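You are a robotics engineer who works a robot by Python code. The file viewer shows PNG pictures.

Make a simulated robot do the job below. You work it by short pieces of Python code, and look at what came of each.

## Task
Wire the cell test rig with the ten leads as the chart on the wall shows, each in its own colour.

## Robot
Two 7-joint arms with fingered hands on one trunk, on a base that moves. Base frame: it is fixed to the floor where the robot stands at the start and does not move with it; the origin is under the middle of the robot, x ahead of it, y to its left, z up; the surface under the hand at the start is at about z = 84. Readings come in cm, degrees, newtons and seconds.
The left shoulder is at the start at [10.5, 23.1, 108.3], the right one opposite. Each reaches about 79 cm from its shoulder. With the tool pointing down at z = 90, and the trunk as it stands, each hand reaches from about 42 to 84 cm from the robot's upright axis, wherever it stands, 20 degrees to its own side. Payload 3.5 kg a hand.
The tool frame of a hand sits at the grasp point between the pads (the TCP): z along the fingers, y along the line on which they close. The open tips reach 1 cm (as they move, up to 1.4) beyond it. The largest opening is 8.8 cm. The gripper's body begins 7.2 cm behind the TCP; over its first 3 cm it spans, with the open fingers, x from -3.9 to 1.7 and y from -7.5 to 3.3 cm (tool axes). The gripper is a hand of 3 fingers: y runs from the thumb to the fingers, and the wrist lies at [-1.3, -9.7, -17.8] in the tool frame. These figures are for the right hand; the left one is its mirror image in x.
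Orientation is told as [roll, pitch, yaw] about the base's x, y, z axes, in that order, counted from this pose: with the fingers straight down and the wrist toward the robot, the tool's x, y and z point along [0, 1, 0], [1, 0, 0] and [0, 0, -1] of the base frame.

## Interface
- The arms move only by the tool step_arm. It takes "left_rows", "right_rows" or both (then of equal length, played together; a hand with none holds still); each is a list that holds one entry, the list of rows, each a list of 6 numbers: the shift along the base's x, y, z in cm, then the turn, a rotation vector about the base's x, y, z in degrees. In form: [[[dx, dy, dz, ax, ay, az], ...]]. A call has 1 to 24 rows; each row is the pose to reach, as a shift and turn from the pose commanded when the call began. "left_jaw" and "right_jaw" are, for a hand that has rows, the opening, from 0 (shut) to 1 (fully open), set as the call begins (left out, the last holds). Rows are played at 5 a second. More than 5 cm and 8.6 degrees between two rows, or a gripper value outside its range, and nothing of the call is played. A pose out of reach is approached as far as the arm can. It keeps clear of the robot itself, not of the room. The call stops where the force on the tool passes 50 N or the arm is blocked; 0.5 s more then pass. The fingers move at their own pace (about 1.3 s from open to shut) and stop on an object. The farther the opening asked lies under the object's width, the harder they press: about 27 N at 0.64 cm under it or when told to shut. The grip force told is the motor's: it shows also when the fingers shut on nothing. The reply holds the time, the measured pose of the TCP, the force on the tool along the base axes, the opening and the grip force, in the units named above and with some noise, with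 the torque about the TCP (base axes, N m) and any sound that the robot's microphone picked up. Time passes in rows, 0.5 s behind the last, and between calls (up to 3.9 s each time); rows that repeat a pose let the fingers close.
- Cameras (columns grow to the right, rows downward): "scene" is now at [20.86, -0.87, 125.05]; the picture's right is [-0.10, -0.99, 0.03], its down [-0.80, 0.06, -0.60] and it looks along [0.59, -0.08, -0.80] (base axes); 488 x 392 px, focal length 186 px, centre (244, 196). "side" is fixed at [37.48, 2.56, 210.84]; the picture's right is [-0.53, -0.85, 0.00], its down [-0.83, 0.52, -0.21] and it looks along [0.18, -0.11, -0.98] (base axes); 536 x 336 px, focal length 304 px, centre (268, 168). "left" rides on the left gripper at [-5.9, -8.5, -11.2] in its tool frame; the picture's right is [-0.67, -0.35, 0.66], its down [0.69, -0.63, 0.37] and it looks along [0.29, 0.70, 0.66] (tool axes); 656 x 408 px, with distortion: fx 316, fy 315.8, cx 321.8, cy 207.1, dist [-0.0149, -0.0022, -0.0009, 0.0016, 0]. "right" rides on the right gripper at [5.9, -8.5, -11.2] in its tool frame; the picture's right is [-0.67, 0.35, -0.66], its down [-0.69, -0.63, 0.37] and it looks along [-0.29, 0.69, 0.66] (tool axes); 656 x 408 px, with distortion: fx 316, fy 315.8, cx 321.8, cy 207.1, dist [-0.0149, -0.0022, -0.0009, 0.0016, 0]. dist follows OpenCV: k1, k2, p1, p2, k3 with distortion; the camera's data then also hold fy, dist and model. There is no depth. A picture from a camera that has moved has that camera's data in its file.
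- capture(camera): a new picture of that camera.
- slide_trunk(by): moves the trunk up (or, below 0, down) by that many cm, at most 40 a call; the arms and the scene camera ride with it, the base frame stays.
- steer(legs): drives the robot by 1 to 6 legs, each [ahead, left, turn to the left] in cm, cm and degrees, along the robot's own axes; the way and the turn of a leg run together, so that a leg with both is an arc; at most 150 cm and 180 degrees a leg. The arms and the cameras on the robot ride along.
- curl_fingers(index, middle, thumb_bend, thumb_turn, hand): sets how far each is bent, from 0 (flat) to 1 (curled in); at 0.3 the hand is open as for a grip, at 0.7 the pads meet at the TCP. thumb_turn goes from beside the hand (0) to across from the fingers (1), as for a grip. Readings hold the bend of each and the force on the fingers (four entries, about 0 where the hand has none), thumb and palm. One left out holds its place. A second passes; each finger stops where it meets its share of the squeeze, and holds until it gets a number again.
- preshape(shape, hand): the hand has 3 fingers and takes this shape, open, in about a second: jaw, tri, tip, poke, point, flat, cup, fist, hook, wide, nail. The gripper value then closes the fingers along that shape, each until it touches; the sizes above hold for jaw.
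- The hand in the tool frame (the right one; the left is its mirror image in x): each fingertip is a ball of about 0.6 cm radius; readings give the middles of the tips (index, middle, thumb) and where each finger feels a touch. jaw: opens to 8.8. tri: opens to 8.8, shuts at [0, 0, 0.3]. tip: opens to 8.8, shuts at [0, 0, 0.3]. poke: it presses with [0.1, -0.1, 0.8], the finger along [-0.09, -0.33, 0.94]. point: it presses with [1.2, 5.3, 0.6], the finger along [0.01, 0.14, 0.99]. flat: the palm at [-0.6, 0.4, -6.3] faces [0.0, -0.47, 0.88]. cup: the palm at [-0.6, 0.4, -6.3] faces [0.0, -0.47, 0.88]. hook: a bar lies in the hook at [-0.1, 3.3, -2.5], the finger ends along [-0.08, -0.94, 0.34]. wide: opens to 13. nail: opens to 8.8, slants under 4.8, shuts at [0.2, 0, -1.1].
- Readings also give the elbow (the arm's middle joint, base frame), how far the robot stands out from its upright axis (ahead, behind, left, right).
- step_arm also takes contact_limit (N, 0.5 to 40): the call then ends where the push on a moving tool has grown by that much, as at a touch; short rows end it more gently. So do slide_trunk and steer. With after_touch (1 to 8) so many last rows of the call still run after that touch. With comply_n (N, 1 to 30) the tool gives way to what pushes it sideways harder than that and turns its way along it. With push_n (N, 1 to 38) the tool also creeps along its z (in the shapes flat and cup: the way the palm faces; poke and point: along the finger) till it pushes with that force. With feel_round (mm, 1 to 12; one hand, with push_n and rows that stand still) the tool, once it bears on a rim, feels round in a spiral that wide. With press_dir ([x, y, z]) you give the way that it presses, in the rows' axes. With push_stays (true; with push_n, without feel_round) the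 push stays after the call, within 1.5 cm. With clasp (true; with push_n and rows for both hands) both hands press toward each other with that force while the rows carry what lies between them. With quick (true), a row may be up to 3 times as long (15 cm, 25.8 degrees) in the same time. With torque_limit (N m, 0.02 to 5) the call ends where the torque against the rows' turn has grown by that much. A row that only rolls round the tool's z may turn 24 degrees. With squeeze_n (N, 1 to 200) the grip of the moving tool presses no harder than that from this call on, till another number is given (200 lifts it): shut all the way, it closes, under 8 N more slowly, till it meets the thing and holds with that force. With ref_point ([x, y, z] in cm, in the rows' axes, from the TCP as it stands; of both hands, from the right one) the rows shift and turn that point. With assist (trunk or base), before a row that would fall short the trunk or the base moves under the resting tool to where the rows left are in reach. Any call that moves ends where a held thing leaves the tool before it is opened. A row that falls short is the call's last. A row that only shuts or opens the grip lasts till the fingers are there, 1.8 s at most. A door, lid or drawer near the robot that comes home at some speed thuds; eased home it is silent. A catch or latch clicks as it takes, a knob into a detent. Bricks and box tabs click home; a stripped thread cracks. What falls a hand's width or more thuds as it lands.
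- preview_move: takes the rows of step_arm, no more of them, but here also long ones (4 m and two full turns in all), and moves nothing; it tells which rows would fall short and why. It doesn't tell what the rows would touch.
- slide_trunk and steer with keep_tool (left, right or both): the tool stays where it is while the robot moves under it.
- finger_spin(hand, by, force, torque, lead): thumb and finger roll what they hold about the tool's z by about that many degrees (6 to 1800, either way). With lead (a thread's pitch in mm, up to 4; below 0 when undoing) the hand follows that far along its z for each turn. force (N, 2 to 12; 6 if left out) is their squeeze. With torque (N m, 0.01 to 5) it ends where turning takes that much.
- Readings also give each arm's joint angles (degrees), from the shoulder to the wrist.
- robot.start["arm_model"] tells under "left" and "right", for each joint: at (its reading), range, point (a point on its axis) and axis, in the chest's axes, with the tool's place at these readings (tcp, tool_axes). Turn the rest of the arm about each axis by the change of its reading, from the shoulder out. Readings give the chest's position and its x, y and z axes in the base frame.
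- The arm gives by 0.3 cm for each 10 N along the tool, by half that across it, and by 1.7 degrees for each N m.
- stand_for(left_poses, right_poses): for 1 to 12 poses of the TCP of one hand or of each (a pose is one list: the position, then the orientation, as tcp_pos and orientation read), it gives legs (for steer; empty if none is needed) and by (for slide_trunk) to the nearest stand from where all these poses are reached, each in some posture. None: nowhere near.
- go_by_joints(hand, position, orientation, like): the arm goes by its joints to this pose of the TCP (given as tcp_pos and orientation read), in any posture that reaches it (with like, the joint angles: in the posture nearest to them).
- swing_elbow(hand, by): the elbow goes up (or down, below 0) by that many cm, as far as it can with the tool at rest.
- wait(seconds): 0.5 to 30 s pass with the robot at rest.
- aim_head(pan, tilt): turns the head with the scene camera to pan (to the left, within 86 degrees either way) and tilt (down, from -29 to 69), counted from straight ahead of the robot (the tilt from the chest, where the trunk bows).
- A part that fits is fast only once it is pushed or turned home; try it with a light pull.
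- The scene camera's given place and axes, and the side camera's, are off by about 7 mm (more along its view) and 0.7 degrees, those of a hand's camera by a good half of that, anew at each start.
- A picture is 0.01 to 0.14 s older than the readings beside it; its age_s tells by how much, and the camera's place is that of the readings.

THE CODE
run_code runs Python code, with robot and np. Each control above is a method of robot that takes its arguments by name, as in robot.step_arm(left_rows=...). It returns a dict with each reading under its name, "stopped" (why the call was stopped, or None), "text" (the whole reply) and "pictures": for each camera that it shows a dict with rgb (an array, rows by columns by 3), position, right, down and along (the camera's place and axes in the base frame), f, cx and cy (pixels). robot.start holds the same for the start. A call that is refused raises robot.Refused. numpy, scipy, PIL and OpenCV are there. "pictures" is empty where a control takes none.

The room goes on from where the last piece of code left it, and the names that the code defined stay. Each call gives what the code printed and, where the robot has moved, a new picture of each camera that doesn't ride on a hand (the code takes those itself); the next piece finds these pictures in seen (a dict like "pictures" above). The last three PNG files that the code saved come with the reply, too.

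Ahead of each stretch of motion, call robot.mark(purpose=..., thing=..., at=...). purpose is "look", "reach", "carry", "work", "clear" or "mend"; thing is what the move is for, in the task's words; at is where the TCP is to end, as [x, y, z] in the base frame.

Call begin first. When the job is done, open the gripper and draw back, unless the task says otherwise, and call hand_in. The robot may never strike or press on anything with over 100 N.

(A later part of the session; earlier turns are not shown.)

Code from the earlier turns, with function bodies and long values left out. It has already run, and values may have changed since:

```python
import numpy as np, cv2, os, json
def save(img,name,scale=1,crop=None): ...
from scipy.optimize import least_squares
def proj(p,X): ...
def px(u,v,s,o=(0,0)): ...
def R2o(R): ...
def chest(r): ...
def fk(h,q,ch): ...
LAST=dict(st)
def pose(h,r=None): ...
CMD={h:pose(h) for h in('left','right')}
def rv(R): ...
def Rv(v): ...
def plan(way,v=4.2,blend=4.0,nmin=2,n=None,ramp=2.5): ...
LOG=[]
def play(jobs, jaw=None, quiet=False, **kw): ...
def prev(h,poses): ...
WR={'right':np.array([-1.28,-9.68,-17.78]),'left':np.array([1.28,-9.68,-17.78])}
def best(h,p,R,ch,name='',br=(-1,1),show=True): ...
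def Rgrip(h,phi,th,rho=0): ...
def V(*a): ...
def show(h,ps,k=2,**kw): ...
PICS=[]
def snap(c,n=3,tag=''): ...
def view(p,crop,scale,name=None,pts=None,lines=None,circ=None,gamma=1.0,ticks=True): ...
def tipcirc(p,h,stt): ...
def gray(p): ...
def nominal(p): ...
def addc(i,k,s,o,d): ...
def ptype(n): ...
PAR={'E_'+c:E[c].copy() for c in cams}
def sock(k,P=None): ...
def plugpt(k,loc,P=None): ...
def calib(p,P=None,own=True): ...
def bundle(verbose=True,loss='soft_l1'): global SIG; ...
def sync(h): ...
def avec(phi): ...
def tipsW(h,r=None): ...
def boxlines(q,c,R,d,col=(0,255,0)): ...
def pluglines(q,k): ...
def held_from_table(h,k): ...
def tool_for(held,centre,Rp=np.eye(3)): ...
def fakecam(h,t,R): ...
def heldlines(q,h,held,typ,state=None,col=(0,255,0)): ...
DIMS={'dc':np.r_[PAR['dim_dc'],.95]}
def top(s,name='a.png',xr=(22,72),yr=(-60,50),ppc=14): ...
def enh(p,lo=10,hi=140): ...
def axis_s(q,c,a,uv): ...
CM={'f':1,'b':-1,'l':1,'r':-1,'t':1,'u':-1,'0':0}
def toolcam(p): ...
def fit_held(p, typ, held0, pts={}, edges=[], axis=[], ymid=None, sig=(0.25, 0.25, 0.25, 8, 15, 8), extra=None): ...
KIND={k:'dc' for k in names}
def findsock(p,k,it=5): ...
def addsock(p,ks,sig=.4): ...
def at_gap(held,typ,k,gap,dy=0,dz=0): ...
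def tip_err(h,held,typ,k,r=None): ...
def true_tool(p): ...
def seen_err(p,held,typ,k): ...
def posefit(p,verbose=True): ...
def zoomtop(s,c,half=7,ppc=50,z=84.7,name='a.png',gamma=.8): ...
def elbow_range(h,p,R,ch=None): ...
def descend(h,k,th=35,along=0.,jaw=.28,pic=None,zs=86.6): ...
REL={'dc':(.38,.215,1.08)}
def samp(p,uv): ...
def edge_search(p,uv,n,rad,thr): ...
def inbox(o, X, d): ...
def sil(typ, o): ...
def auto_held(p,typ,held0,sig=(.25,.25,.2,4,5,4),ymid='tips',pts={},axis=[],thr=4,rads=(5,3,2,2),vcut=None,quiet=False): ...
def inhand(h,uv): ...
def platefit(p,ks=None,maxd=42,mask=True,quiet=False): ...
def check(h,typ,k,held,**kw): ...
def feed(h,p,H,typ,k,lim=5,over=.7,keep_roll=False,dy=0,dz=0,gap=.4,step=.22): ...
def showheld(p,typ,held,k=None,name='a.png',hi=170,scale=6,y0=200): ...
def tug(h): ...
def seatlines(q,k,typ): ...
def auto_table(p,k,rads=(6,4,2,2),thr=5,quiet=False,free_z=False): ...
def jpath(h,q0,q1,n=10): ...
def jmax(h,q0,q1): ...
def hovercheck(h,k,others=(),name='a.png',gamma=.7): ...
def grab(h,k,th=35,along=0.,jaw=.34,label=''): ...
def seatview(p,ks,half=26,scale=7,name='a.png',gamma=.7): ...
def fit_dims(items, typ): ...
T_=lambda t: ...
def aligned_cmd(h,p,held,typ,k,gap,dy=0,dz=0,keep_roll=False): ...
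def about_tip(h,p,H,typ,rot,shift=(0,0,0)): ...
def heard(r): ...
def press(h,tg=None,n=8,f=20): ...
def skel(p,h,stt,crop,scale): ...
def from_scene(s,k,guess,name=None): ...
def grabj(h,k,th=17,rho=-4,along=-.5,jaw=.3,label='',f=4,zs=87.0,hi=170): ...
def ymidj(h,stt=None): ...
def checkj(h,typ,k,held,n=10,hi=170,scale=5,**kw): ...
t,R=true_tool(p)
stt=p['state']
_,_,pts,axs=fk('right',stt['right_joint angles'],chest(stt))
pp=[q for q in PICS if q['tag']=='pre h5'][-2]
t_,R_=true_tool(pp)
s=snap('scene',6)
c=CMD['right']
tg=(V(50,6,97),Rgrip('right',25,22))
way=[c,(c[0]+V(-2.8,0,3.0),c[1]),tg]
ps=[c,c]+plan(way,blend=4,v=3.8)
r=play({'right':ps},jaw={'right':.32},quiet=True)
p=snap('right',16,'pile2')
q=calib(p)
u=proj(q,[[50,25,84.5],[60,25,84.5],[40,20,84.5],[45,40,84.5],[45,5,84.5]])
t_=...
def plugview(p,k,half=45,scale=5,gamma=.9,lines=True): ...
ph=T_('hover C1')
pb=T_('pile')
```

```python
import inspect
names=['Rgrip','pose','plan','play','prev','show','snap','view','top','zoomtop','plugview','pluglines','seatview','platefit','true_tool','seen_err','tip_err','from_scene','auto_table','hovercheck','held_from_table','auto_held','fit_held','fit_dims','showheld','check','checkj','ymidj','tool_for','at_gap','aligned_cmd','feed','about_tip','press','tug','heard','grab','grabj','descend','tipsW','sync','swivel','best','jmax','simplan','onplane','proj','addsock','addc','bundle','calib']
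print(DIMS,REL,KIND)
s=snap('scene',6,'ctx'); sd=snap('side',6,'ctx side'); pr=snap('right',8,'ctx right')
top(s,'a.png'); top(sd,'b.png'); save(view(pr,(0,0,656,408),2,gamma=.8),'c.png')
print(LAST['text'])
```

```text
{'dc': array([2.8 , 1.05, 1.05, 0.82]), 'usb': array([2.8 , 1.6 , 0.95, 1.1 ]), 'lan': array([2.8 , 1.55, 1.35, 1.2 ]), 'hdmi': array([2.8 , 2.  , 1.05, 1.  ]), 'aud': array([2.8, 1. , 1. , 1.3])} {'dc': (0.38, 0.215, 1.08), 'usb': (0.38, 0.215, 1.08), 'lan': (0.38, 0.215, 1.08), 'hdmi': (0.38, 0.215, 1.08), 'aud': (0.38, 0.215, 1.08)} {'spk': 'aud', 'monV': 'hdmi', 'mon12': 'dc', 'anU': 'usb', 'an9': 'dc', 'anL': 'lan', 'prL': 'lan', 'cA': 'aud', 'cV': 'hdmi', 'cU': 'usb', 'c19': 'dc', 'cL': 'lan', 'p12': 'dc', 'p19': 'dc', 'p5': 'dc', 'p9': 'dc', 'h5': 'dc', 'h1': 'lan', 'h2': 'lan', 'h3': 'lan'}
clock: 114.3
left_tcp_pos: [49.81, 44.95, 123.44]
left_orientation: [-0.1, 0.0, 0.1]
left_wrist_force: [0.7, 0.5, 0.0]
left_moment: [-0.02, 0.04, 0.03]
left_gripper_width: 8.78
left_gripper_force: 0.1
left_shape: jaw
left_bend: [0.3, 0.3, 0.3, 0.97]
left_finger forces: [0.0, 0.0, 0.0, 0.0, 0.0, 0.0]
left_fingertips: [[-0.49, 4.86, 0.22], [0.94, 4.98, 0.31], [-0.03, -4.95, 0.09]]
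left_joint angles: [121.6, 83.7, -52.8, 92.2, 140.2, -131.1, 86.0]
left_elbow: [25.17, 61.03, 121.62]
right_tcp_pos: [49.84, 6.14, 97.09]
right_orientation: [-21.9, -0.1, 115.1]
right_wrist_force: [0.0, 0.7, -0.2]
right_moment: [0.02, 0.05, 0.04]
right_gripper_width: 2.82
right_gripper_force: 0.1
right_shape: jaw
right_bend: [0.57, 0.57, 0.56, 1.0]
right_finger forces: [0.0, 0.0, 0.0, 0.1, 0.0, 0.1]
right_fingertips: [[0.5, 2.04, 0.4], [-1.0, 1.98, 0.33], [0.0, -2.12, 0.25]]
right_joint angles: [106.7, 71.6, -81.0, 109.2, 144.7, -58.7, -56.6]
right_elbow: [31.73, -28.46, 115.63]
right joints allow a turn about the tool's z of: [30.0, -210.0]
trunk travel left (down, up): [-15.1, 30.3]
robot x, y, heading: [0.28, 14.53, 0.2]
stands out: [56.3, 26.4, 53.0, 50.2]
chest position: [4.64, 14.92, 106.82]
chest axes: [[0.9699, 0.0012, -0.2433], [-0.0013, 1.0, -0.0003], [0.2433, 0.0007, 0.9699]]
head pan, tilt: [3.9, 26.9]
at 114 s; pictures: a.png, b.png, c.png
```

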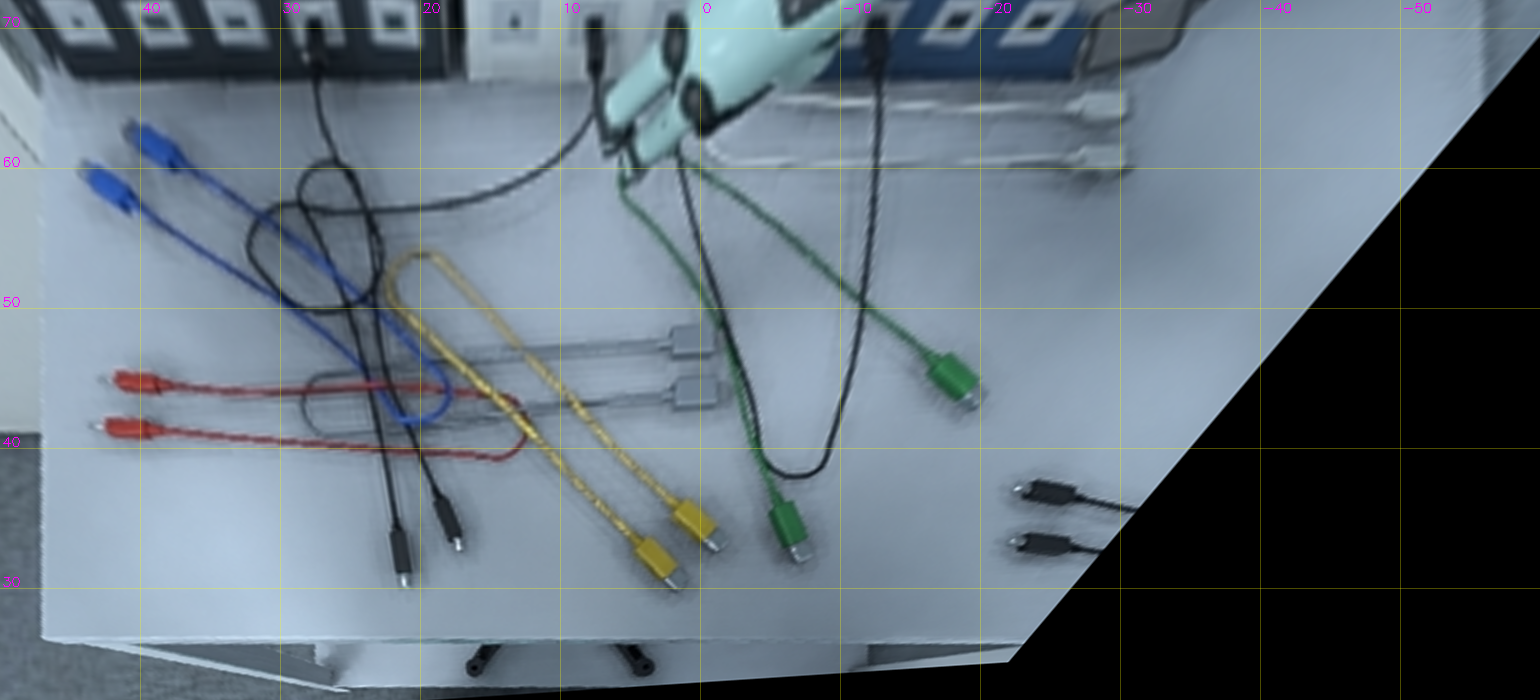

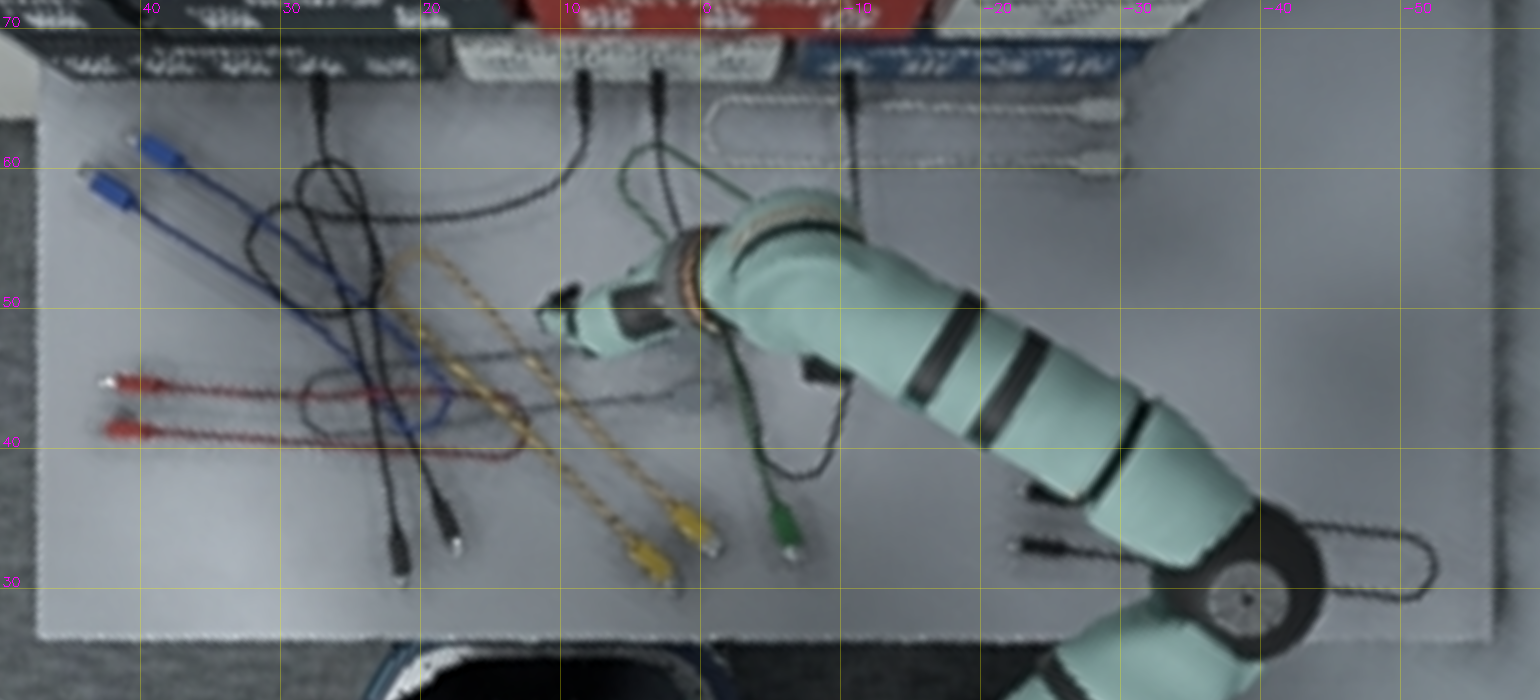

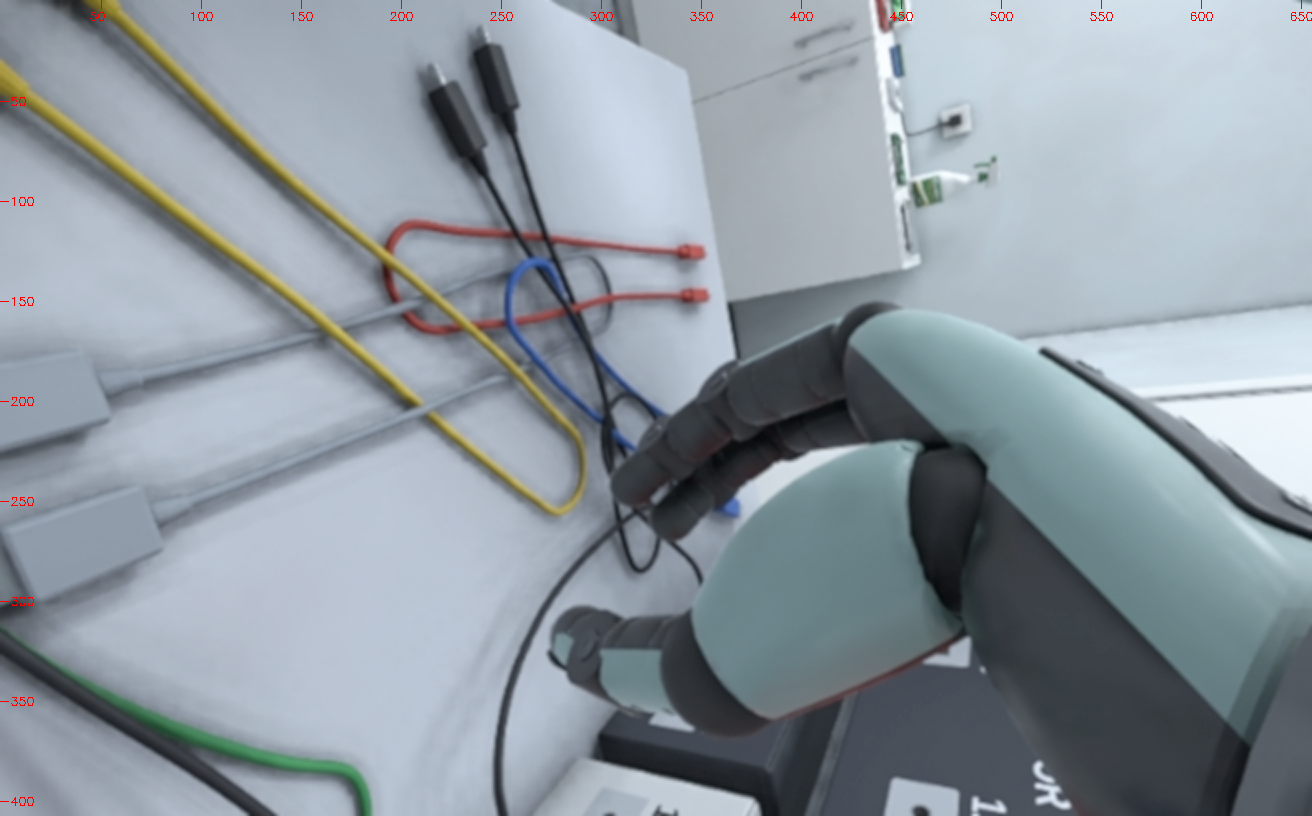

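```python
print([(p['id'],p['cam'],p['tag']) for p in PICS])
p=T_('hover C1'); q=calib(p)
u=proj(q,[V(60.4,-28.3,84.6),V(64.1,-28.4,84.6)]); print(u, q['position'])
save(view(p,(0,0,656,408),2,gamma=.8),'a.png')
```

```text
[(0, 'right', 'hover C2'), (1, 'scene', ''), (2, 'side', ''), (3, 'scene', 'chart'), (4, 'right', 'hover C2 b'), (5, 'scene', 'chart2'), (6, 'side', ''), (7, 'scene', 'work pose'), (8, 'right', 'hover C2 c'), (9, 'left', ''), (10, 'scene', 'start'), (11, 'left', 'start'), (12, 'right', 'start'), (13, 'side', 'start'), (14, 'right', 'at C2'), (15, 'right', 'closed C2'), (16, 'right', 'pre p5'), (17, 'scene', 'pre p5'), (18, 'left', 'pre p5'), (19, 'right', 'pre p5'), (20, 'side', ''), (21, 'right', 'near p5'), (22, 'right', 'in p5'), (23, 'right', 'in p5 b'), (24, 'right', 'in p5 c'), (25, 'right', 'pull p5'), (26, 'scene', ''), (27, 'scene', 'after p5'), (28, 'right', 'after p5'), (29, 'scene', 'base15'), (30, 'right', 'hover C1'), (31, 'right', 'at C1'), (32, 'right', 'closed C1'), (33, 'right', 'pre h5'), (34, 'right', 'pre h5'), (35, 'right', 'pre h5'), (36, 'scene', ''), (37, 'right', 'pre h5'), (38, 'right', 'h5 mend'), (39, 'right', 'h5 push'), (40, 'scene', ''), (41, 'right', 'pile'), (42, 'right', 'pile'), (43, 'right', 'hover B2'), (44, 'right', 'closed B2'), (45, 'right', 'pre c19'), (46, 'scene', ''), (47, 'right', 'pre c19'), (48, 'right', 'near c19'), (49, 'right', 'in c19'), (50, 'right', 'pushed c19'), (51, 'right', 'pushed c19 b'), (52, 'scene', ''), (53, 'right', 'hover B1'), (54, 'scene', ''), (55, 'right', 'closed B1'), (56, 'right', 'pre p19'), (57, 'right', 'pre p19'), (58, 'scene', ''), (59, 'right', 'pile2'), (60, 'scene', 'ctx'), (61, 'side', 'ctx side'), (62, 'right', 'ctx right')]
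[[221.76 328.13]
 [245.03 354.55]] [ 44.51 -32.76  95.86]
at 114 s; pictures: a.png
```

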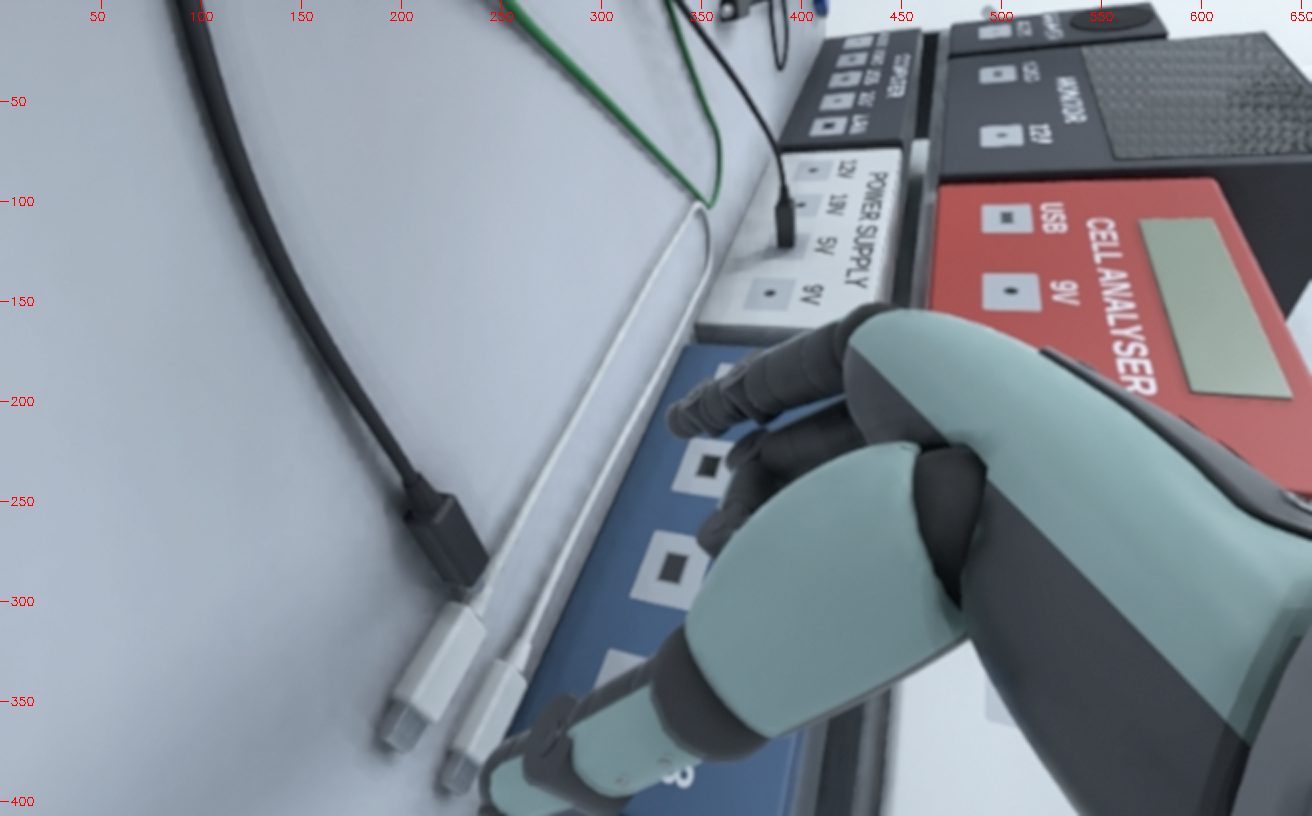

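```python
view(enh(p,60,230),(175,285,285,405),9,'a.png')
p2=T_('at C1'); view(enh(p2,60,230),(200,230,360,408),6,'b.png')
p3=T_('ctx right'); view(enh(p3,80,220),(0,160,120,310),7,'c.png')
```

```text
at 114 s; pictures: a.png, b.png, c.png
```

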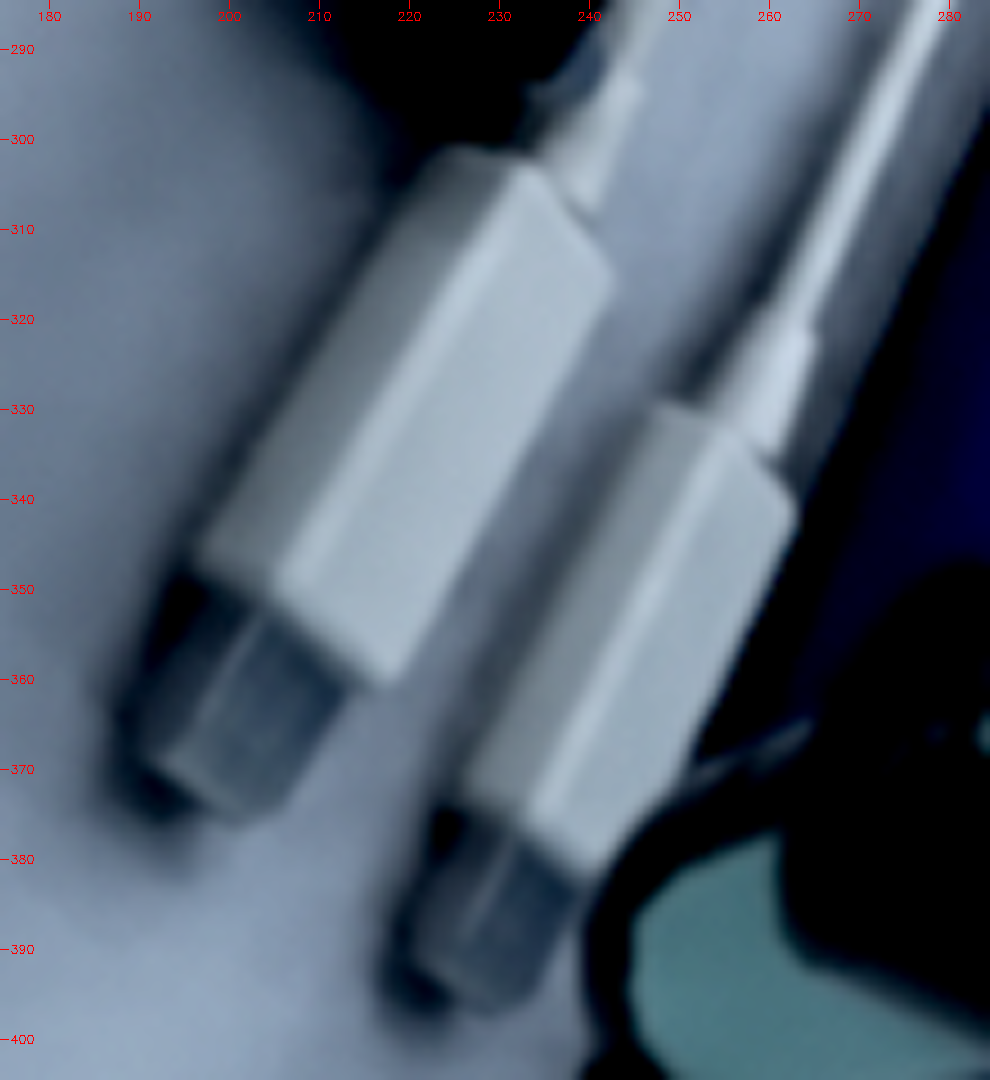

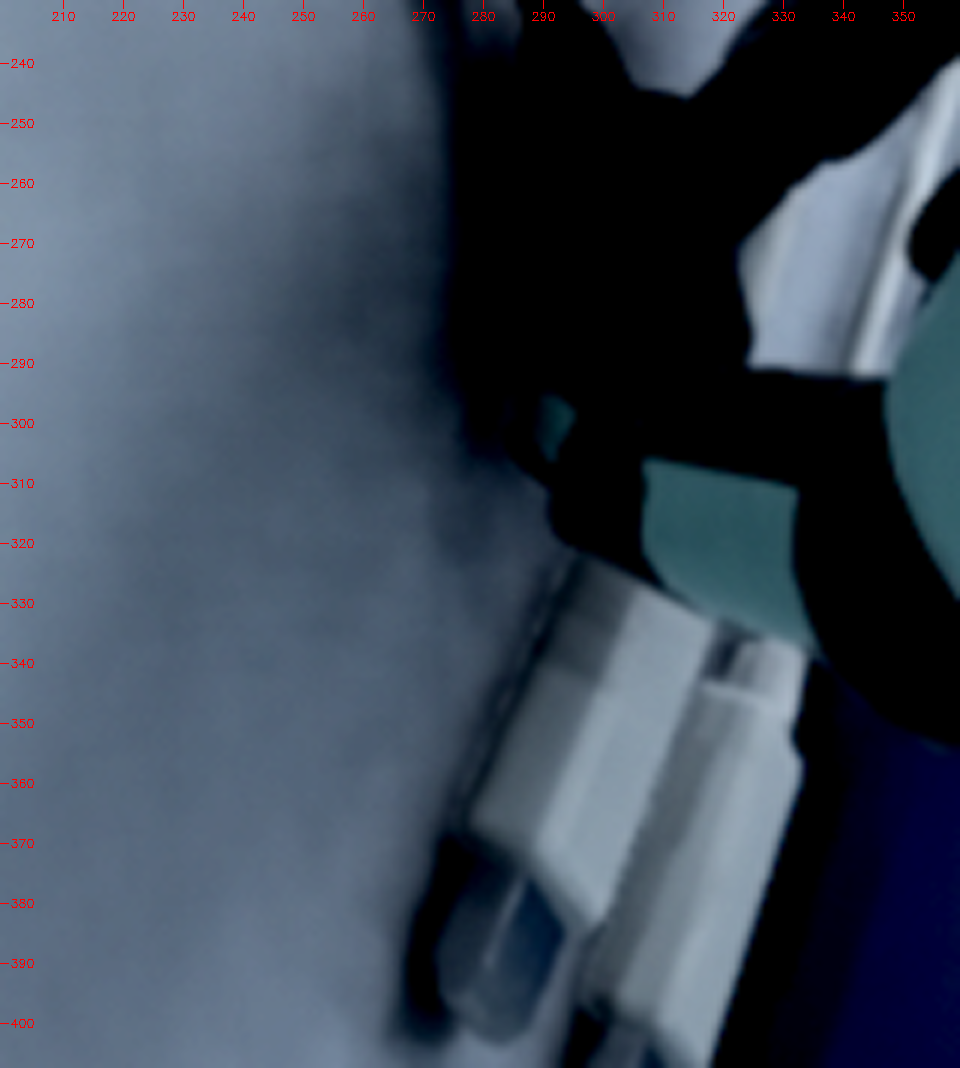

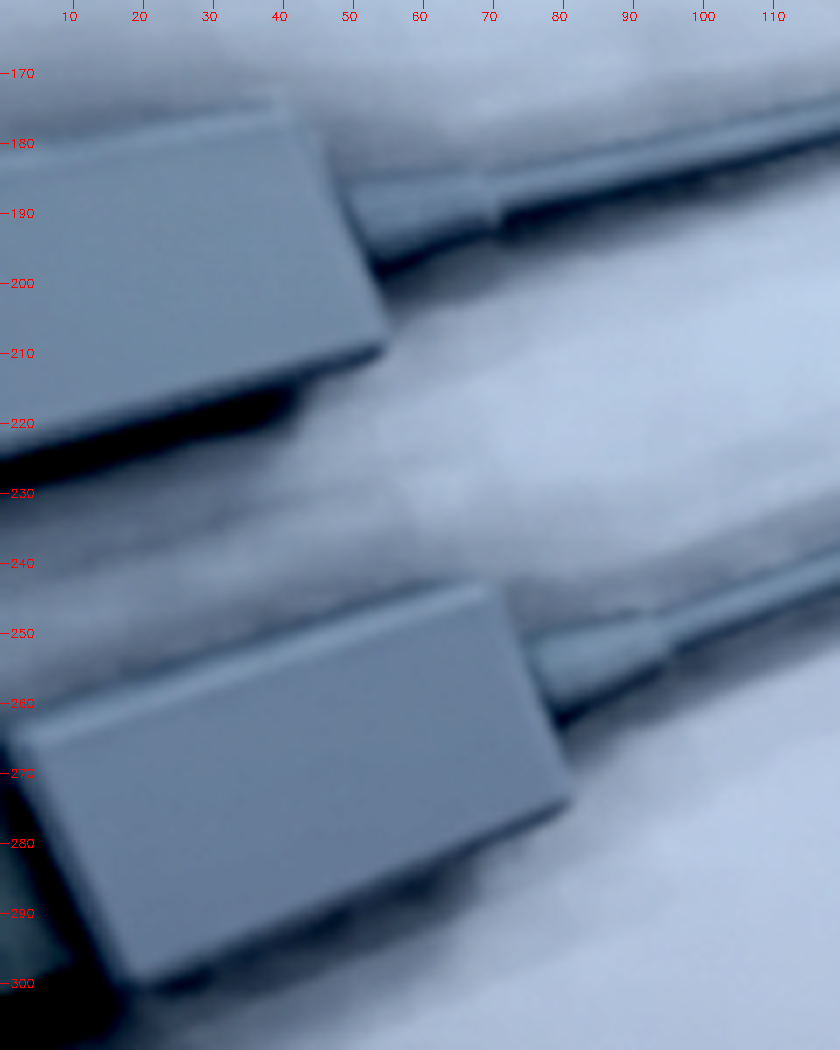

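```python
print(CM)
def fit_corners(items,d0,pin=None,zfree=.08):
    # items: (pic, guess(x,y,phi), {corner:uv}, {pin corner:uv})
    def res(v):
        r=[]
        for j,(p,g,cs,pc) in enumerate(items):
            q=calib(p); e=v[6+4*j:10+4*j]; c=V(g[0]+e[0],g[1]+e[1],PAR['zt'][0]+v[2]/2+e[3]); R=Rv([0,0,g[2]+e[2]])
            for n,uv in cs.items(): r+=list((proj(q,c+R@(V(*[CM[k] for k in n])*v[:3]/2))[0]-uv)/.8)
            for n,uv in pc.items():
                l=V(*[CM[k] for k in n]); r+=list((proj(q,c+R@V(v[0]/2+(v[3] if l[0]>0 else 0),l[1]*v[4]/2,l[2]*v[5]/2))[0]-uv)/1.)
            r.append(e[3]/zfree)
        r+=list((v[3:6]-np.array(d0[3:6]))/.4)
        return np.array(r)
    s=least_squares(res,np.r_[d0,np.zeros(4*len(items))]); sd=np.sqrt(np.diag(np.linalg.pinv(s.jac.T@s.jac)))
    print('dims',s.x[:6],'+-',sd[:6]); print([V(*it[1])+s.x[6+4*j:9+4*j] for j,it in enumerate(items)]); print('res',s.fun.round(1)); return s.x
P=lambda u,v:px(u,v,9,(175,285))
x=fit_corners([(p,(60.4,-28.3,-90),dict(brt=P(527,160),bru=P(443,143),blt=P(620,277),flt=P(390,692),frt=P(272,592),fru=P(190,553)),dict(frt=P(185,745),flt=P(275,810),fru=P(135,725),flu=P(235,830))),
 (p,(64.1,-28.4,-90),dict(brt=P(733,420),bru=P(655,398),blt=P(800,510),frt=P(525,815),fru=P(460,785)),dict(frt=P(460,935),fru=P(408,940),flt=P(530,990)))],[2.8,1.5,.8,1.1,1.2,.45])
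```

```text
{'f': 1, 'b': -1, 'l': 1, 'r': -1, 't': 1, 'u': -1, '0': 0}
dims [2.84 1.57 0.65 0.87 1.25 0.31] +- [0.03 0.06 0.04 0.03 0.08 0.05]
[array([ 60.48, -28.39, -91.48]), array([ 64.35, -28.39, -91.26])]
res [-0.1  0.1  0.3 -0.5 -0.7  0.4 -0.1  0.5  0.6 -0.3  0.   1.  -0.7 -0.3  0.2  1.3  0.3  0.2  0.2 -2.7  0.3 -0.6 -0.3  0.1 -0.3 -0.4 -0.1  1.2 -0.5 -0.6 -0.3
 -0.5  1.2  1.1 -1.  -0.2  1.6 -0.3 -0.6  0.1 -0.4]
at 114 s; pictures: none, as the robot has not moved
```

```python
for t_ in ['closed C2','closed C1','closed B2','closed B1']:
    st=T_(t_)['state']; print(t_,st['right_orientation'],'z',tipsW('right',st)[:,2],'tips',st['right_fingertips'],st['right_finger forces'],st['right_wrist_force'],st['right_bend'],st['right_gripper_width'])
for i,l in enumerate(LOG[-26:]):
    t,R=pose('right',l); print(i,l.get('clock'),t,l['right_orientation'],'wr',(t+R@WR['right']).round(1),l['right_wrist_force'],l['right_moment'],l['right_finger forces'][:5],l['right_fingertips'],[x for x in l['text'].split('\n') if 'heard' in x])
```

```text
closed C2 [-23.0, 0.3, 176.0] z [84.79 85.59 85.24] tips [[0.64, 0.62, 0.41], [-0.97, 0.68, 0.22], [-0.02, -1.0, 0.21]] [15.7, 9.0, 0.0, 0.0, 23.2, 0.0] [0.6, 0.4, 3.1] [0.68, 0.7, 0.66, 1.0] 0.6
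closed C1 [-34.7, 0.0, 85.1] z [84.7  89.27 84.76] tips [[0.12, 0.99, 0.19], [-0.72, -0.29, -4.79], [0.01, -0.96, 0.19]] [8.3, 0.0, 0.0, 0.1, 8.2, 0.0] [0.0, 0.4, 0.5] [0.68, 1.0, 0.64, 1.0] 1.48
closed B2 [-35.2, -0.2, -6.2] z [84.62 88.75 84.74] tips [[0.09, 0.67, 0.4], [-0.66, -0.31, -4.13], [-0.08, -1.2, 0.37]] [15.7, 0.0, 0.0, 0.0, 15.0, 0.1] [0.7, 0.0, 0.1] [0.67, 0.94, 0.66, 1.0] 0.42
closed B1 [-17.1, -4.0, -21.3] z [84.74 85.03 84.73] tips [[0.49, 0.89, 0.28], [-0.75, 0.82, 0.35], [0.18, -1.0, 0.25]] [20.7, 9.7, 0.1, 0.0, 27.9, 0.0] [-0.7, -1.4, 4.1] [0.68, 0.68, 0.66, 1.0] 0.53
0 42.4 [ 57.61 -26.23  84.93] [-34.7, 0.0, 85.1] wr [ 47.7 -35.1 100.3] [-0.4, -0.2, 0.4] [0.01, 0.02, -0.01] [9.2, 0.1, 0.0, 0.0, 9.1] [[0.12, 0.99, 0.19], [-0.74, -0.25, -4.79], [-0.01, -0.96, 0.12]] []
1 46.1 [ 62.89 -10.12  88.54] [-35.1, 0.0, 89.7] wr [ 53.7 -19.8 103.8] [-0.3, 0.4, 0.1] [0.0, 0.05, -0.03] [9.2, 0.0, 0.0, 0.1, 9.2] [[0.08, 0.9, 0.25], [-0.67, -0.04, -4.92], [-0.07, -1.04, 0.23]] []
2 48.4 [ 64.42 -10.05  88.32] [-29.3, -2.0, 90.2] wr [ 56.9 -20.3 104.1] [-0.2, -0.9, 0.1] [0.04, 0.01, 0.01] [19.7, 0.0, 0.0, 0.0, 20.1] [[0.06, 0.9, 0.24], [-0.67, -0.04, -4.92], [0.12, -0.86, 0.15]] []
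3 55.9 [ 65.3  -10.05  88.72] [-22.8, -1.0, 94.5] wr [ 60.4 -20.4 105.4] [-9.5, -0.6, -0.7] [0.0, -0.02, -0.01] [24.4, 0.1, 0.0, 0.0, 26.1] [[0.06, 0.9, 0.24], [-0.67, -0.04, -4.92], [0.6, -0.83, 0.07]] []
4 57.2 [64.91 -9.95 88.53] [-31.8, -0.5, 94.6] wr [ 57.4 -20.4 104.2] [-3.1, -1.6, 0.7] [0.02, 0.02, -0.05] [23.6, 0.1, 0.1, 0.0, 25.8] [[0.06, 0.9, 0.24], [-0.67, -0.04, -4.92], [0.38, -0.86, 0.13]] []
5 59.1 [ 65.69 -10.16  88.56] [-31.6, -0.5, 94.7] wr [ 58.3 -20.6 104.3] [-14.8, -1.4, 0.6] [-0.02, 0.06, 0.0] [25.1, 0.0, 0.0, 0.1, 26.8] [[0.06, 0.9, 0.24], [-0.67, -0.04, -4.92], [0.38, -0.86, 0.13]] ['heard: snap']
6 60.3 [ 65.26 -10.24  88.42] [-32.0, -0.5, 94.5] wr [ 57.7 -20.7 104.1] [2.0, -1.8, -2.3] [0.0, 0.0, -0.08] [22.6, 0.0, 0.0, 0.1, 24.6] [[0.06, 0.9, 0.24], [-0.67, -0.04, -4.92], [-0.23, -0.91, 0.19]] []
7 63.7 [51.88 -5.86 98.05] [-30.1, 0.3, 95.1] wr [ 45.  -16.1 114.1] [-0.3, -0.5, 0.2] [0.0, 0.0, 0.0] [0.0, 0.0, 0.0, 0.0, 0.0] [[0.0, 2.47, 0.28], [-0.75, -0.33, -4.04], [0.04, -2.63, 0.31]] []
8 67.8 [50.22 10.75 92.01] [-35.0, 0.1, -4.7] wr [ 41.3  20.7 107.3] [0.3, 0.6, 0.7] [-0.01, -0.01, -0.03] [0.1, 0.0, 0.2, 0.0, 0.0] [[-0.05, 2.54, 0.33], [-0.74, -0.27, -3.85], [0.04, -2.63, 0.31]] []
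9 71.6 [50.2   9.23 85.  ] [-35.2, -0.2, -6.2] wr [ 41.5  19.4 100.2] [0.0, 0.4, -0.2] [0.0, 0.01, 0.02] [0.1, 0.0, 0.0, 0.0, 0.1] [[-0.04, 2.12, 0.28], [-0.79, -0.27, -3.88], [0.0, -2.19, 0.26]] []
10 73.0 [50.06  9.34 85.  ] [-35.2, -0.2, -6.2] wr [ 41.4  19.5 100.2] [0.7, 0.0, 0.1] [-0.02, -0.04, 0.01] [15.7, 0.0, 0.0, 0.0, 15.0] [[0.09, 0.67, 0.4], [-0.66, -0.31, -4.13], [-0.08, -1.2, 0.37]] []
11 77.7 [62.62 26.93 88.42] [-36.7, 0.9, 90.3] wr [ 53.1  17.4 103.6] [-0.9, 0.5, -1.2] [0.01, -0.01, 0.01] [10.5, 0.0, 0.1, 0.0, 10.6] [[0.15, 0.62, 0.32], [-0.79, -0.27, -5.03], [-0.29, -1.25, 0.24]] []
12 79.2 [63.56 26.98 87.92] [-32.0, 1.6, 73.8] wr [ 53.   20.4 103.9] [-0.3, -0.6, 0.2] [0.0, -0.02, 0.02] [11.9, 0.0, 0.0, 0.1, 12.1] [[0.15, 0.62, 0.32], [-0.79, -0.27, -5.03], [-0.13, -1.24, 0.21]] []
13 81.6 [64.28 26.91 88.33] [-30.7, 1.7, 79.8] wr [ 54.8  19.3 104.6] [-1.9, 1.2, -0.3] [0.01, -0.02, 0.05] [25.5, 0.1, 0.0, 0.1, 24.5] [[0.05, 0.68, 0.26], [-0.75, -0.14, -4.95], [0.07, -1.12, 0.2]] []
14 83.6 [65.03 27.1  88.49] [-30.7, 1.8, 84.9] wr [ 56.3  18.7 104.7] [-16.1, 2.2, 1.2] [-0.01, 0.09, 0.05] [26.9, 0.0, 0.0, 0.0, 26.8] [[0.05, 0.68, 0.26], [-0.7, -0.19, -5.07], [0.64, -1.04, 0.21]] []
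15 85.4 [65.59 26.88 88.44] [-30.7, 1.9, 92.9] wr [ 58.1  17.3 104.7] [-21.3, 1.7, 0.8] [-0.02, 0.11, 0.12] [33.7, 0.1, 0.0, 0.0, 26.2] [[0.05, 0.68, 0.26], [-0.7, -0.19, -5.07], [0.69, -1.09, 0.24]] ['heard: snap']
16 86.7 [65.18 26.68 88.43] [-31.1, 1.9, 92.6] wr [ 57.5  17.2 104.6] [5.7, 3.6, -0.5] [0.0, -0.04, 0.04] [27.3, 0.0, 0.0, 0.0, 23.7] [[0.08, 0.81, 0.37], [-0.7, -0.19, -5.07], [0.28, -0.94, 0.2]] []
17 93.3 [54.3   9.53 91.5 ] [-16.9, -4.0, -20.7] wr [ 45.5  17.1 108.2] [0.8, 0.0, -0.4] [0.01, 0.01, 0.0] [0.1, 0.0, 0.0, 0.1, 0.0] [[0.03, 2.33, 0.21], [-0.65, -0.25, -3.97], [-0.01, -2.42, 0.23]] []
18 94.2 [54.31  9.54 91.5 ] [-16.9, -3.9, -20.7] wr [ 45.6  17.1 108.2] [0.2, 0.4, 0.3] [-0.01, 0.0, 0.01] [0.1, 0.0, 0.1, 0.0, 0.1] [[0.47, 4.87, 0.21], [-0.84, 4.45, 0.34], [0.07, -4.94, 0.32]] []
19 97.8 [54.23  9.18 85.25] [-17.2, -3.8, -21.2] wr [ 45.6  16.9 101.9] [-0.6, 0.7, -0.3] [0.01, -0.01, -0.02] [0.0, 0.0, 0.1, 0.0, 0.0] [[0.57, 1.84, 0.38], [-0.91, 1.83, 0.5], [-0.02, -2.03, 0.33]] []
20 100.2 [54.24  9.15 85.09] [-17.1, -4.0, -21.3] wr [ 45.6  16.8 101.7] [-0.7, -1.4, 4.1] [-0.03, -0.03, -0.02] [20.7, 9.7, 0.1, 0.0, 27.9] [[0.49, 0.89, 0.28], [-0.75, 0.82, 0.35], [0.18, -1.0, 0.25]] []
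21 104.4 [62.79  8.23 88.31] [-17.0, -3.9, 92.0] wr [ 59.2  -2.7 105. ] [0.1, 0.8, 0.4] [-0.02, 0.01, -0.03] [16.9, 9.6, 0.1, 0.0, 26.5] [[0.49, 0.89, 0.28], [-0.75, 0.82, 0.35], [0.18, -1.0, 0.25]] []
22 106.5 [63.94  8.3  88.47] [-16.3, -3.7, 93.1] wr [ 60.8  -2.7 105.2] [-0.9, 2.4, 0.6] [-0.02, -0.04, 0.0] [17.7, 9.9, 0.0, 0.0, 26.5] [[0.49, 0.89, 0.28], [-0.84, 0.93, 0.32], [0.18, -1.0, 0.25]] []
23 108.3 [64.68  8.29 88.69] [-16.2, -3.6, 93.3] wr [ 61.6  -2.7 105.5] [-8.7, -0.6, 0.5] [-0.01, 0.03, 0.04] [18.0, 8.2, 0.0, 0.0, 26.4] [[0.66, 0.89, 0.26], [-0.97, 0.89, 0.38], [0.25, -0.93, 0.18]] ['heard: snap']
24 109.7 [64.49  8.17 88.5 ] [-16.5, -3.7, 93.0] wr [ 61.2  -2.8 105.3] [5.2, -2.7, -0.6] [0.0, -0.03, -0.09] [15.9, 8.9, 0.0, 0.1, 26.8] [[0.66, 0.89, 0.26], [-0.98, 1.0, 0.41], [-0.13, -0.87, 0.17]] []
25 114.3 [49.84  6.14 97.09] [-21.9, -0.1, 115.1] wr [ 49.  -5. 114.] [0.0, 0.7, -0.2] [0.02, 0.05, 0.04] [0.0, 0.0, 0.0, 0.1, 0.0] [[0.5, 2.04, 0.4], [-1.0, 1.98, 0.33], [0.0, -2.12, 0.25]] []
at 114 s; pictures: none, as the robot has not moved
```

```python
DIMS['usb']=V(2.84,1.6,.75,.87); PAR['dim_usb']=DIMS['usb'][:3].copy(); REL['usb']=(.36,.215,1.08)
PAR['pl_white2']=V(60.48,-28.39,-91.5); PAR['pl_white1']=V(64.35,-28.39,-91.3)
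print([l['text'] for l in LOG[-3:-2]][0])
h='right'; ch=chest(LAST)
R=Rgrip(h,-91.5,17,-4); g=V(60.48,-27.7,85.2)
best(h,g,R,ch,'white2'); best(h,V(64.4,31.7,88.5),Rgrip(h,0,18,-4),ch,'cU'); best(h,V(64.4,6.2,101),Rgrip(h,0,18,-4),ch,'anU')
ps=plan([CMD[h],(V(54,-12,97),Rgrip(h,-35,19,-2)),(V(59.5,-27,93),R),(g+V(0,0,4.5),R)])
show(h,ps); prev(h,ps)
```

```text
clock: 108.3
left_tcp_pos: [49.53, 44.92, 123.58]
left_orientation: [-0.1, -0.1, 0.1]
left_wrist_force: [0.2, -0.3, -0.4]
left_mean force: [-0.13, -0.18, 0.1]
left_moment: [-0.05, -0.01, -0.01]
left_gripper_width: 8.78
left_gripper_force: 0.0
left_shape: jaw
left_bend: [0.3, 0.3, 0.3, 0.97]
left_finger forces: [0.0, 0.1, 0.0, 0.1, 0.1, 0.0]
left_fingertips: [[-0.49, 4.86, 0.22], [0.94, 4.98, 0.31], [-0.03, -4.95, 0.09]]
left_joint angles: [121.4, 83.4, -52.8, 91.9, 139.9, -130.9, 85.7]
left_elbow: [25.1, 61.03, 121.72]
right_tcp_pos: [64.68, 8.29, 88.69]
right_orientation: [-16.2, -3.6, 93.3]
right_wrist_force: [-8.7, -0.6, 0.5]
right_mean force: [-8.84, -0.1, 0.37]
right_moment: [-0.01, 0.03, 0.04]
right_gripper_width: 0.45
right_gripper_force: 27.1
right_shape: jaw
right_bend: [0.67, 0.67, 0.66, 1.0]
right_finger forces: [18.0, 8.2, 0.0, 0.0, 26.4, 0.0]
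right_fingertips: [[0.66, 0.89, 0.26], [-0.97, 0.89, 0.38], [0.25, -0.93, 0.18]]
right_touch: [[0.65, 0.54, 0.3], [-1.01, 0.47, 0.44], [0.16, -0.54, 0.26]]
right_joint angles: [99.9, 48.5, -84.9, 70.3, 143.3, -54.2, -56.3]
right_elbow: [38.64, -19.5, 109.54]
right joints allow a turn about the tool's z of: [30.0, -50.0]
the right wrist leant on something, up to 18 N
trunk travel left (down, up): [-15.1, 30.3]
robot x, y, heading: [0.27, 14.53, 0.2]
stands out: [67.1, 26.4, 53.0, 41.7]
chest position: [4.26, 15.0, 106.92]
chest axes: [[0.9709, 0.001, -0.2394], [-0.0013, 1.0, -0.0008], [0.2394, 0.0011, 0.9709]]
head pan, tilt: [3.9, 26.9]
heard: snap
white2 r | m46 [40, 59, -10, 98, 62, -93, 47] el[24, -32, 93] J7 46..82 | m23 [115, 83, -124, 99, -141, 46, -129] el[27, -32, 117] J7 -171..-116
cU r | m32 [107, 9, -83, 36, 132, -51, -43] el[39, 1, 108] J7 -75..-35 | m32 [110, 9, -91, 36, -64, 48, 109] el[39, 1, 108] J7 77..110
anU r | m52 [83, 33, -18, 72, 112, -109, -18] el[39, -16, 101] J7 -87..-7 | m68 [102, 53, -66, 73, -84, 72, 104] el[38, -22, 112] J7 7..103
[50.4  4.1 97. ] [ 84.  69. -52. 110. 132. -72. -38.] 0.0 el [ 32. -30. 108.] wr [ 48.  -7. 114.]
[51.5 -0.6 97. ] [ 75.  74. -42. 113. 123. -72. -25.] 0.0 el [ 29. -32. 107.] wr [ 47. -11. 114.]
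[52.5 -5.2 97. ] [ 69.  80. -38. 115. 116. -70. -13.] 0.0 el [ 26. -34. 107.] wr [ 45. -14. 114.]
[53.5 -9.9 97. ] [ 66.  85. -36. 116. 109. -67.   0.] 0.0 el [ 24. -36. 109.] wr [ 45. -17. 114.]
[ 54.9 -14.3  96.4] [ 64.  89. -37. 115. 100. -66.  14.] 0.0 el [ 22. -36. 109.] wr [ 44. -19. 113.]
[ 56.4 -18.5  95.3] [ 63.  90. -40. 113.  91. -68.  30.] 0.0 el [ 22. -37. 110.] wr [ 45. -20. 112.]
[ 57.9 -22.6  94.2] [ 64.  89. -43. 110.  84. -73.  45.] 0.0 el [ 22. -37. 109.] wr [ 46. -21. 111.]
[ 59.5 -26.8  92.6] [ 66.  87. -47. 103.  79. -79.  59.] 0.0 el [ 23. -36. 109.] wr [ 49. -23. 109.]
[ 60.5 -27.7  89.7] [ 64.  85. -49. 100.  74. -75.  58.] 0.0 el [ 24. -36. 107.] wr [ 50. -23. 106.]
18 rows; max step 2.5 7.98 7.98
every row is in reach
right fingertips at the last pose, as now bent (base frame): [[62.3, -27.1, 89.4], [62.3, -28.6, 89.9], [58.2, -27.5, 89.4]]
at 114 s; pictures: scene, side
```

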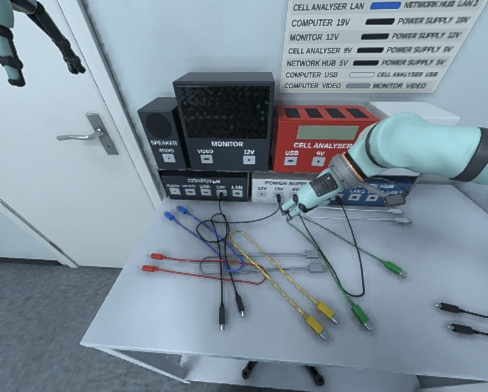

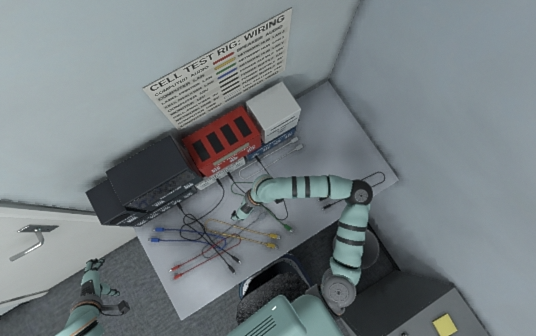

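```python
robot.mark(purpose='reach',thing='white USB lead, near plug',at=[60.5,-27.7,89.7])
ps=plan([CMD[h],(V(54,-12,97),Rgrip(h,-35,19,-2)),(V(59.8,-27,93),R),(g+V(0,0,4.0),R)])
r=play({h:ps},jaw={h:.33})
p=snap(h,8,'hover white2'); platefit(p); q=calib(p)
u=proj(q,plugpt('white2',(0,0,0)))[0].astype(int); print(u)
save(np.hstack([view(enh(p,40,230),(u[0]-60,u[1]-70,u[0]+60,u[1]+70),6,lines=pluglines(q,'white2')+pluglines(q,'white1')),view(enh(p,40,230),(u[0]-60,u[1]-70,u[0]+60,u[1]+70),6)]),'a.png')
save(view(p,(0,0,656,408),2,gamma=.8),'b.png')
```

```text
right tcp [60.22, -27.4, 89.26] [-17.0, -4.2, -1.1] F [0.0, -0.2, 0.3] M [-0.01, 0.06, -0.01] w 2.82 g 0.1 ff [0.1, 0.0, 0.0, 0.0, 0.1, 0.0]
   q [104.1, 90.2, -101.6, 102.7, 72.0, -57.3, 65.8] elbow [24.02, -34.78, 114.98] tips [[0.5, 2.04, 0.4], [-1.0, 1.98, 0.33], [0.0, -2.12, 0.25]]
   stopped: None | clock: 118.3 | right joints allow a turn about the tool's z of: [80.0, -130.0]
Traceback (most recent call last):
  File "code86", line 5, in <module>
    p=snap(h,8,'hover white2'); platefit(p); q=calib(p)
                                ~~~~~~~~^^^
  File "code42", line 64, in platefit
    c=sock(k)
  File "code19", line 41, in sock
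    P=P or PAR; y=P['y_'+k][0]; r_=P['rack']; return V(r_[0]+r_[1]*y/100+P['dx_'+DEV[k]][0],y,r_[2] if k in upper else r_[3])
                  ~^^^^^^^^
KeyError: 'y_Rgrip'
at 118 s; pictures: scene, side
```

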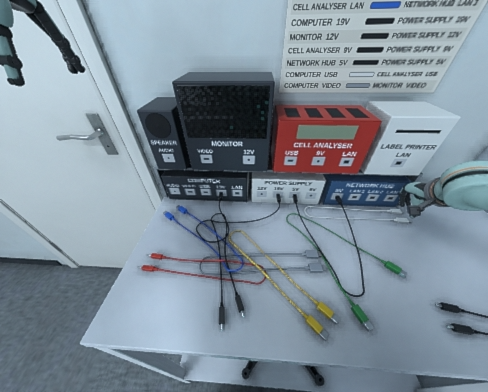

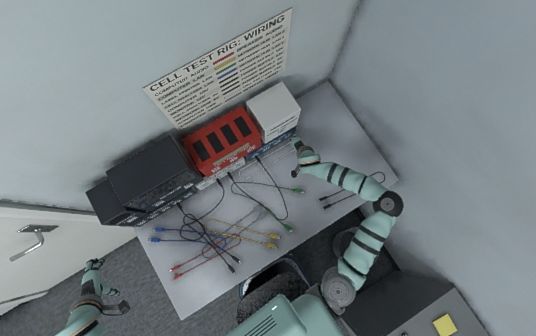

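```python
names=list(KIND)
platefit(p); q=calib(p)
u=proj(q,plugpt('white2',(0,0,0)))[0].astype(int); print(u)
save(np.hstack([view(enh(p,40,230),(u[0]-60,u[1]-70,u[0]+60,u[1]+70),6,lines=pluglines(q,'white2')+pluglines(q,'white1')),view(enh(p,40,230),(u[0]-60,u[1]-70,u[0]+60,u[1]+70),6)]),'a.png')
save(view(p,(0,0,656,408),2,gamma=.8),'b.png')
```

```text
true-reading [0.02 0.01 0.14] rot [0.04 0.06 0.15] {'prL': (11, 0.06), 'h1': (9, 1.09), 'h2': (20, 0.42), 'h3': (17, 0.46)}
[248 292]
at 118 s; pictures: a.png, b.png
```

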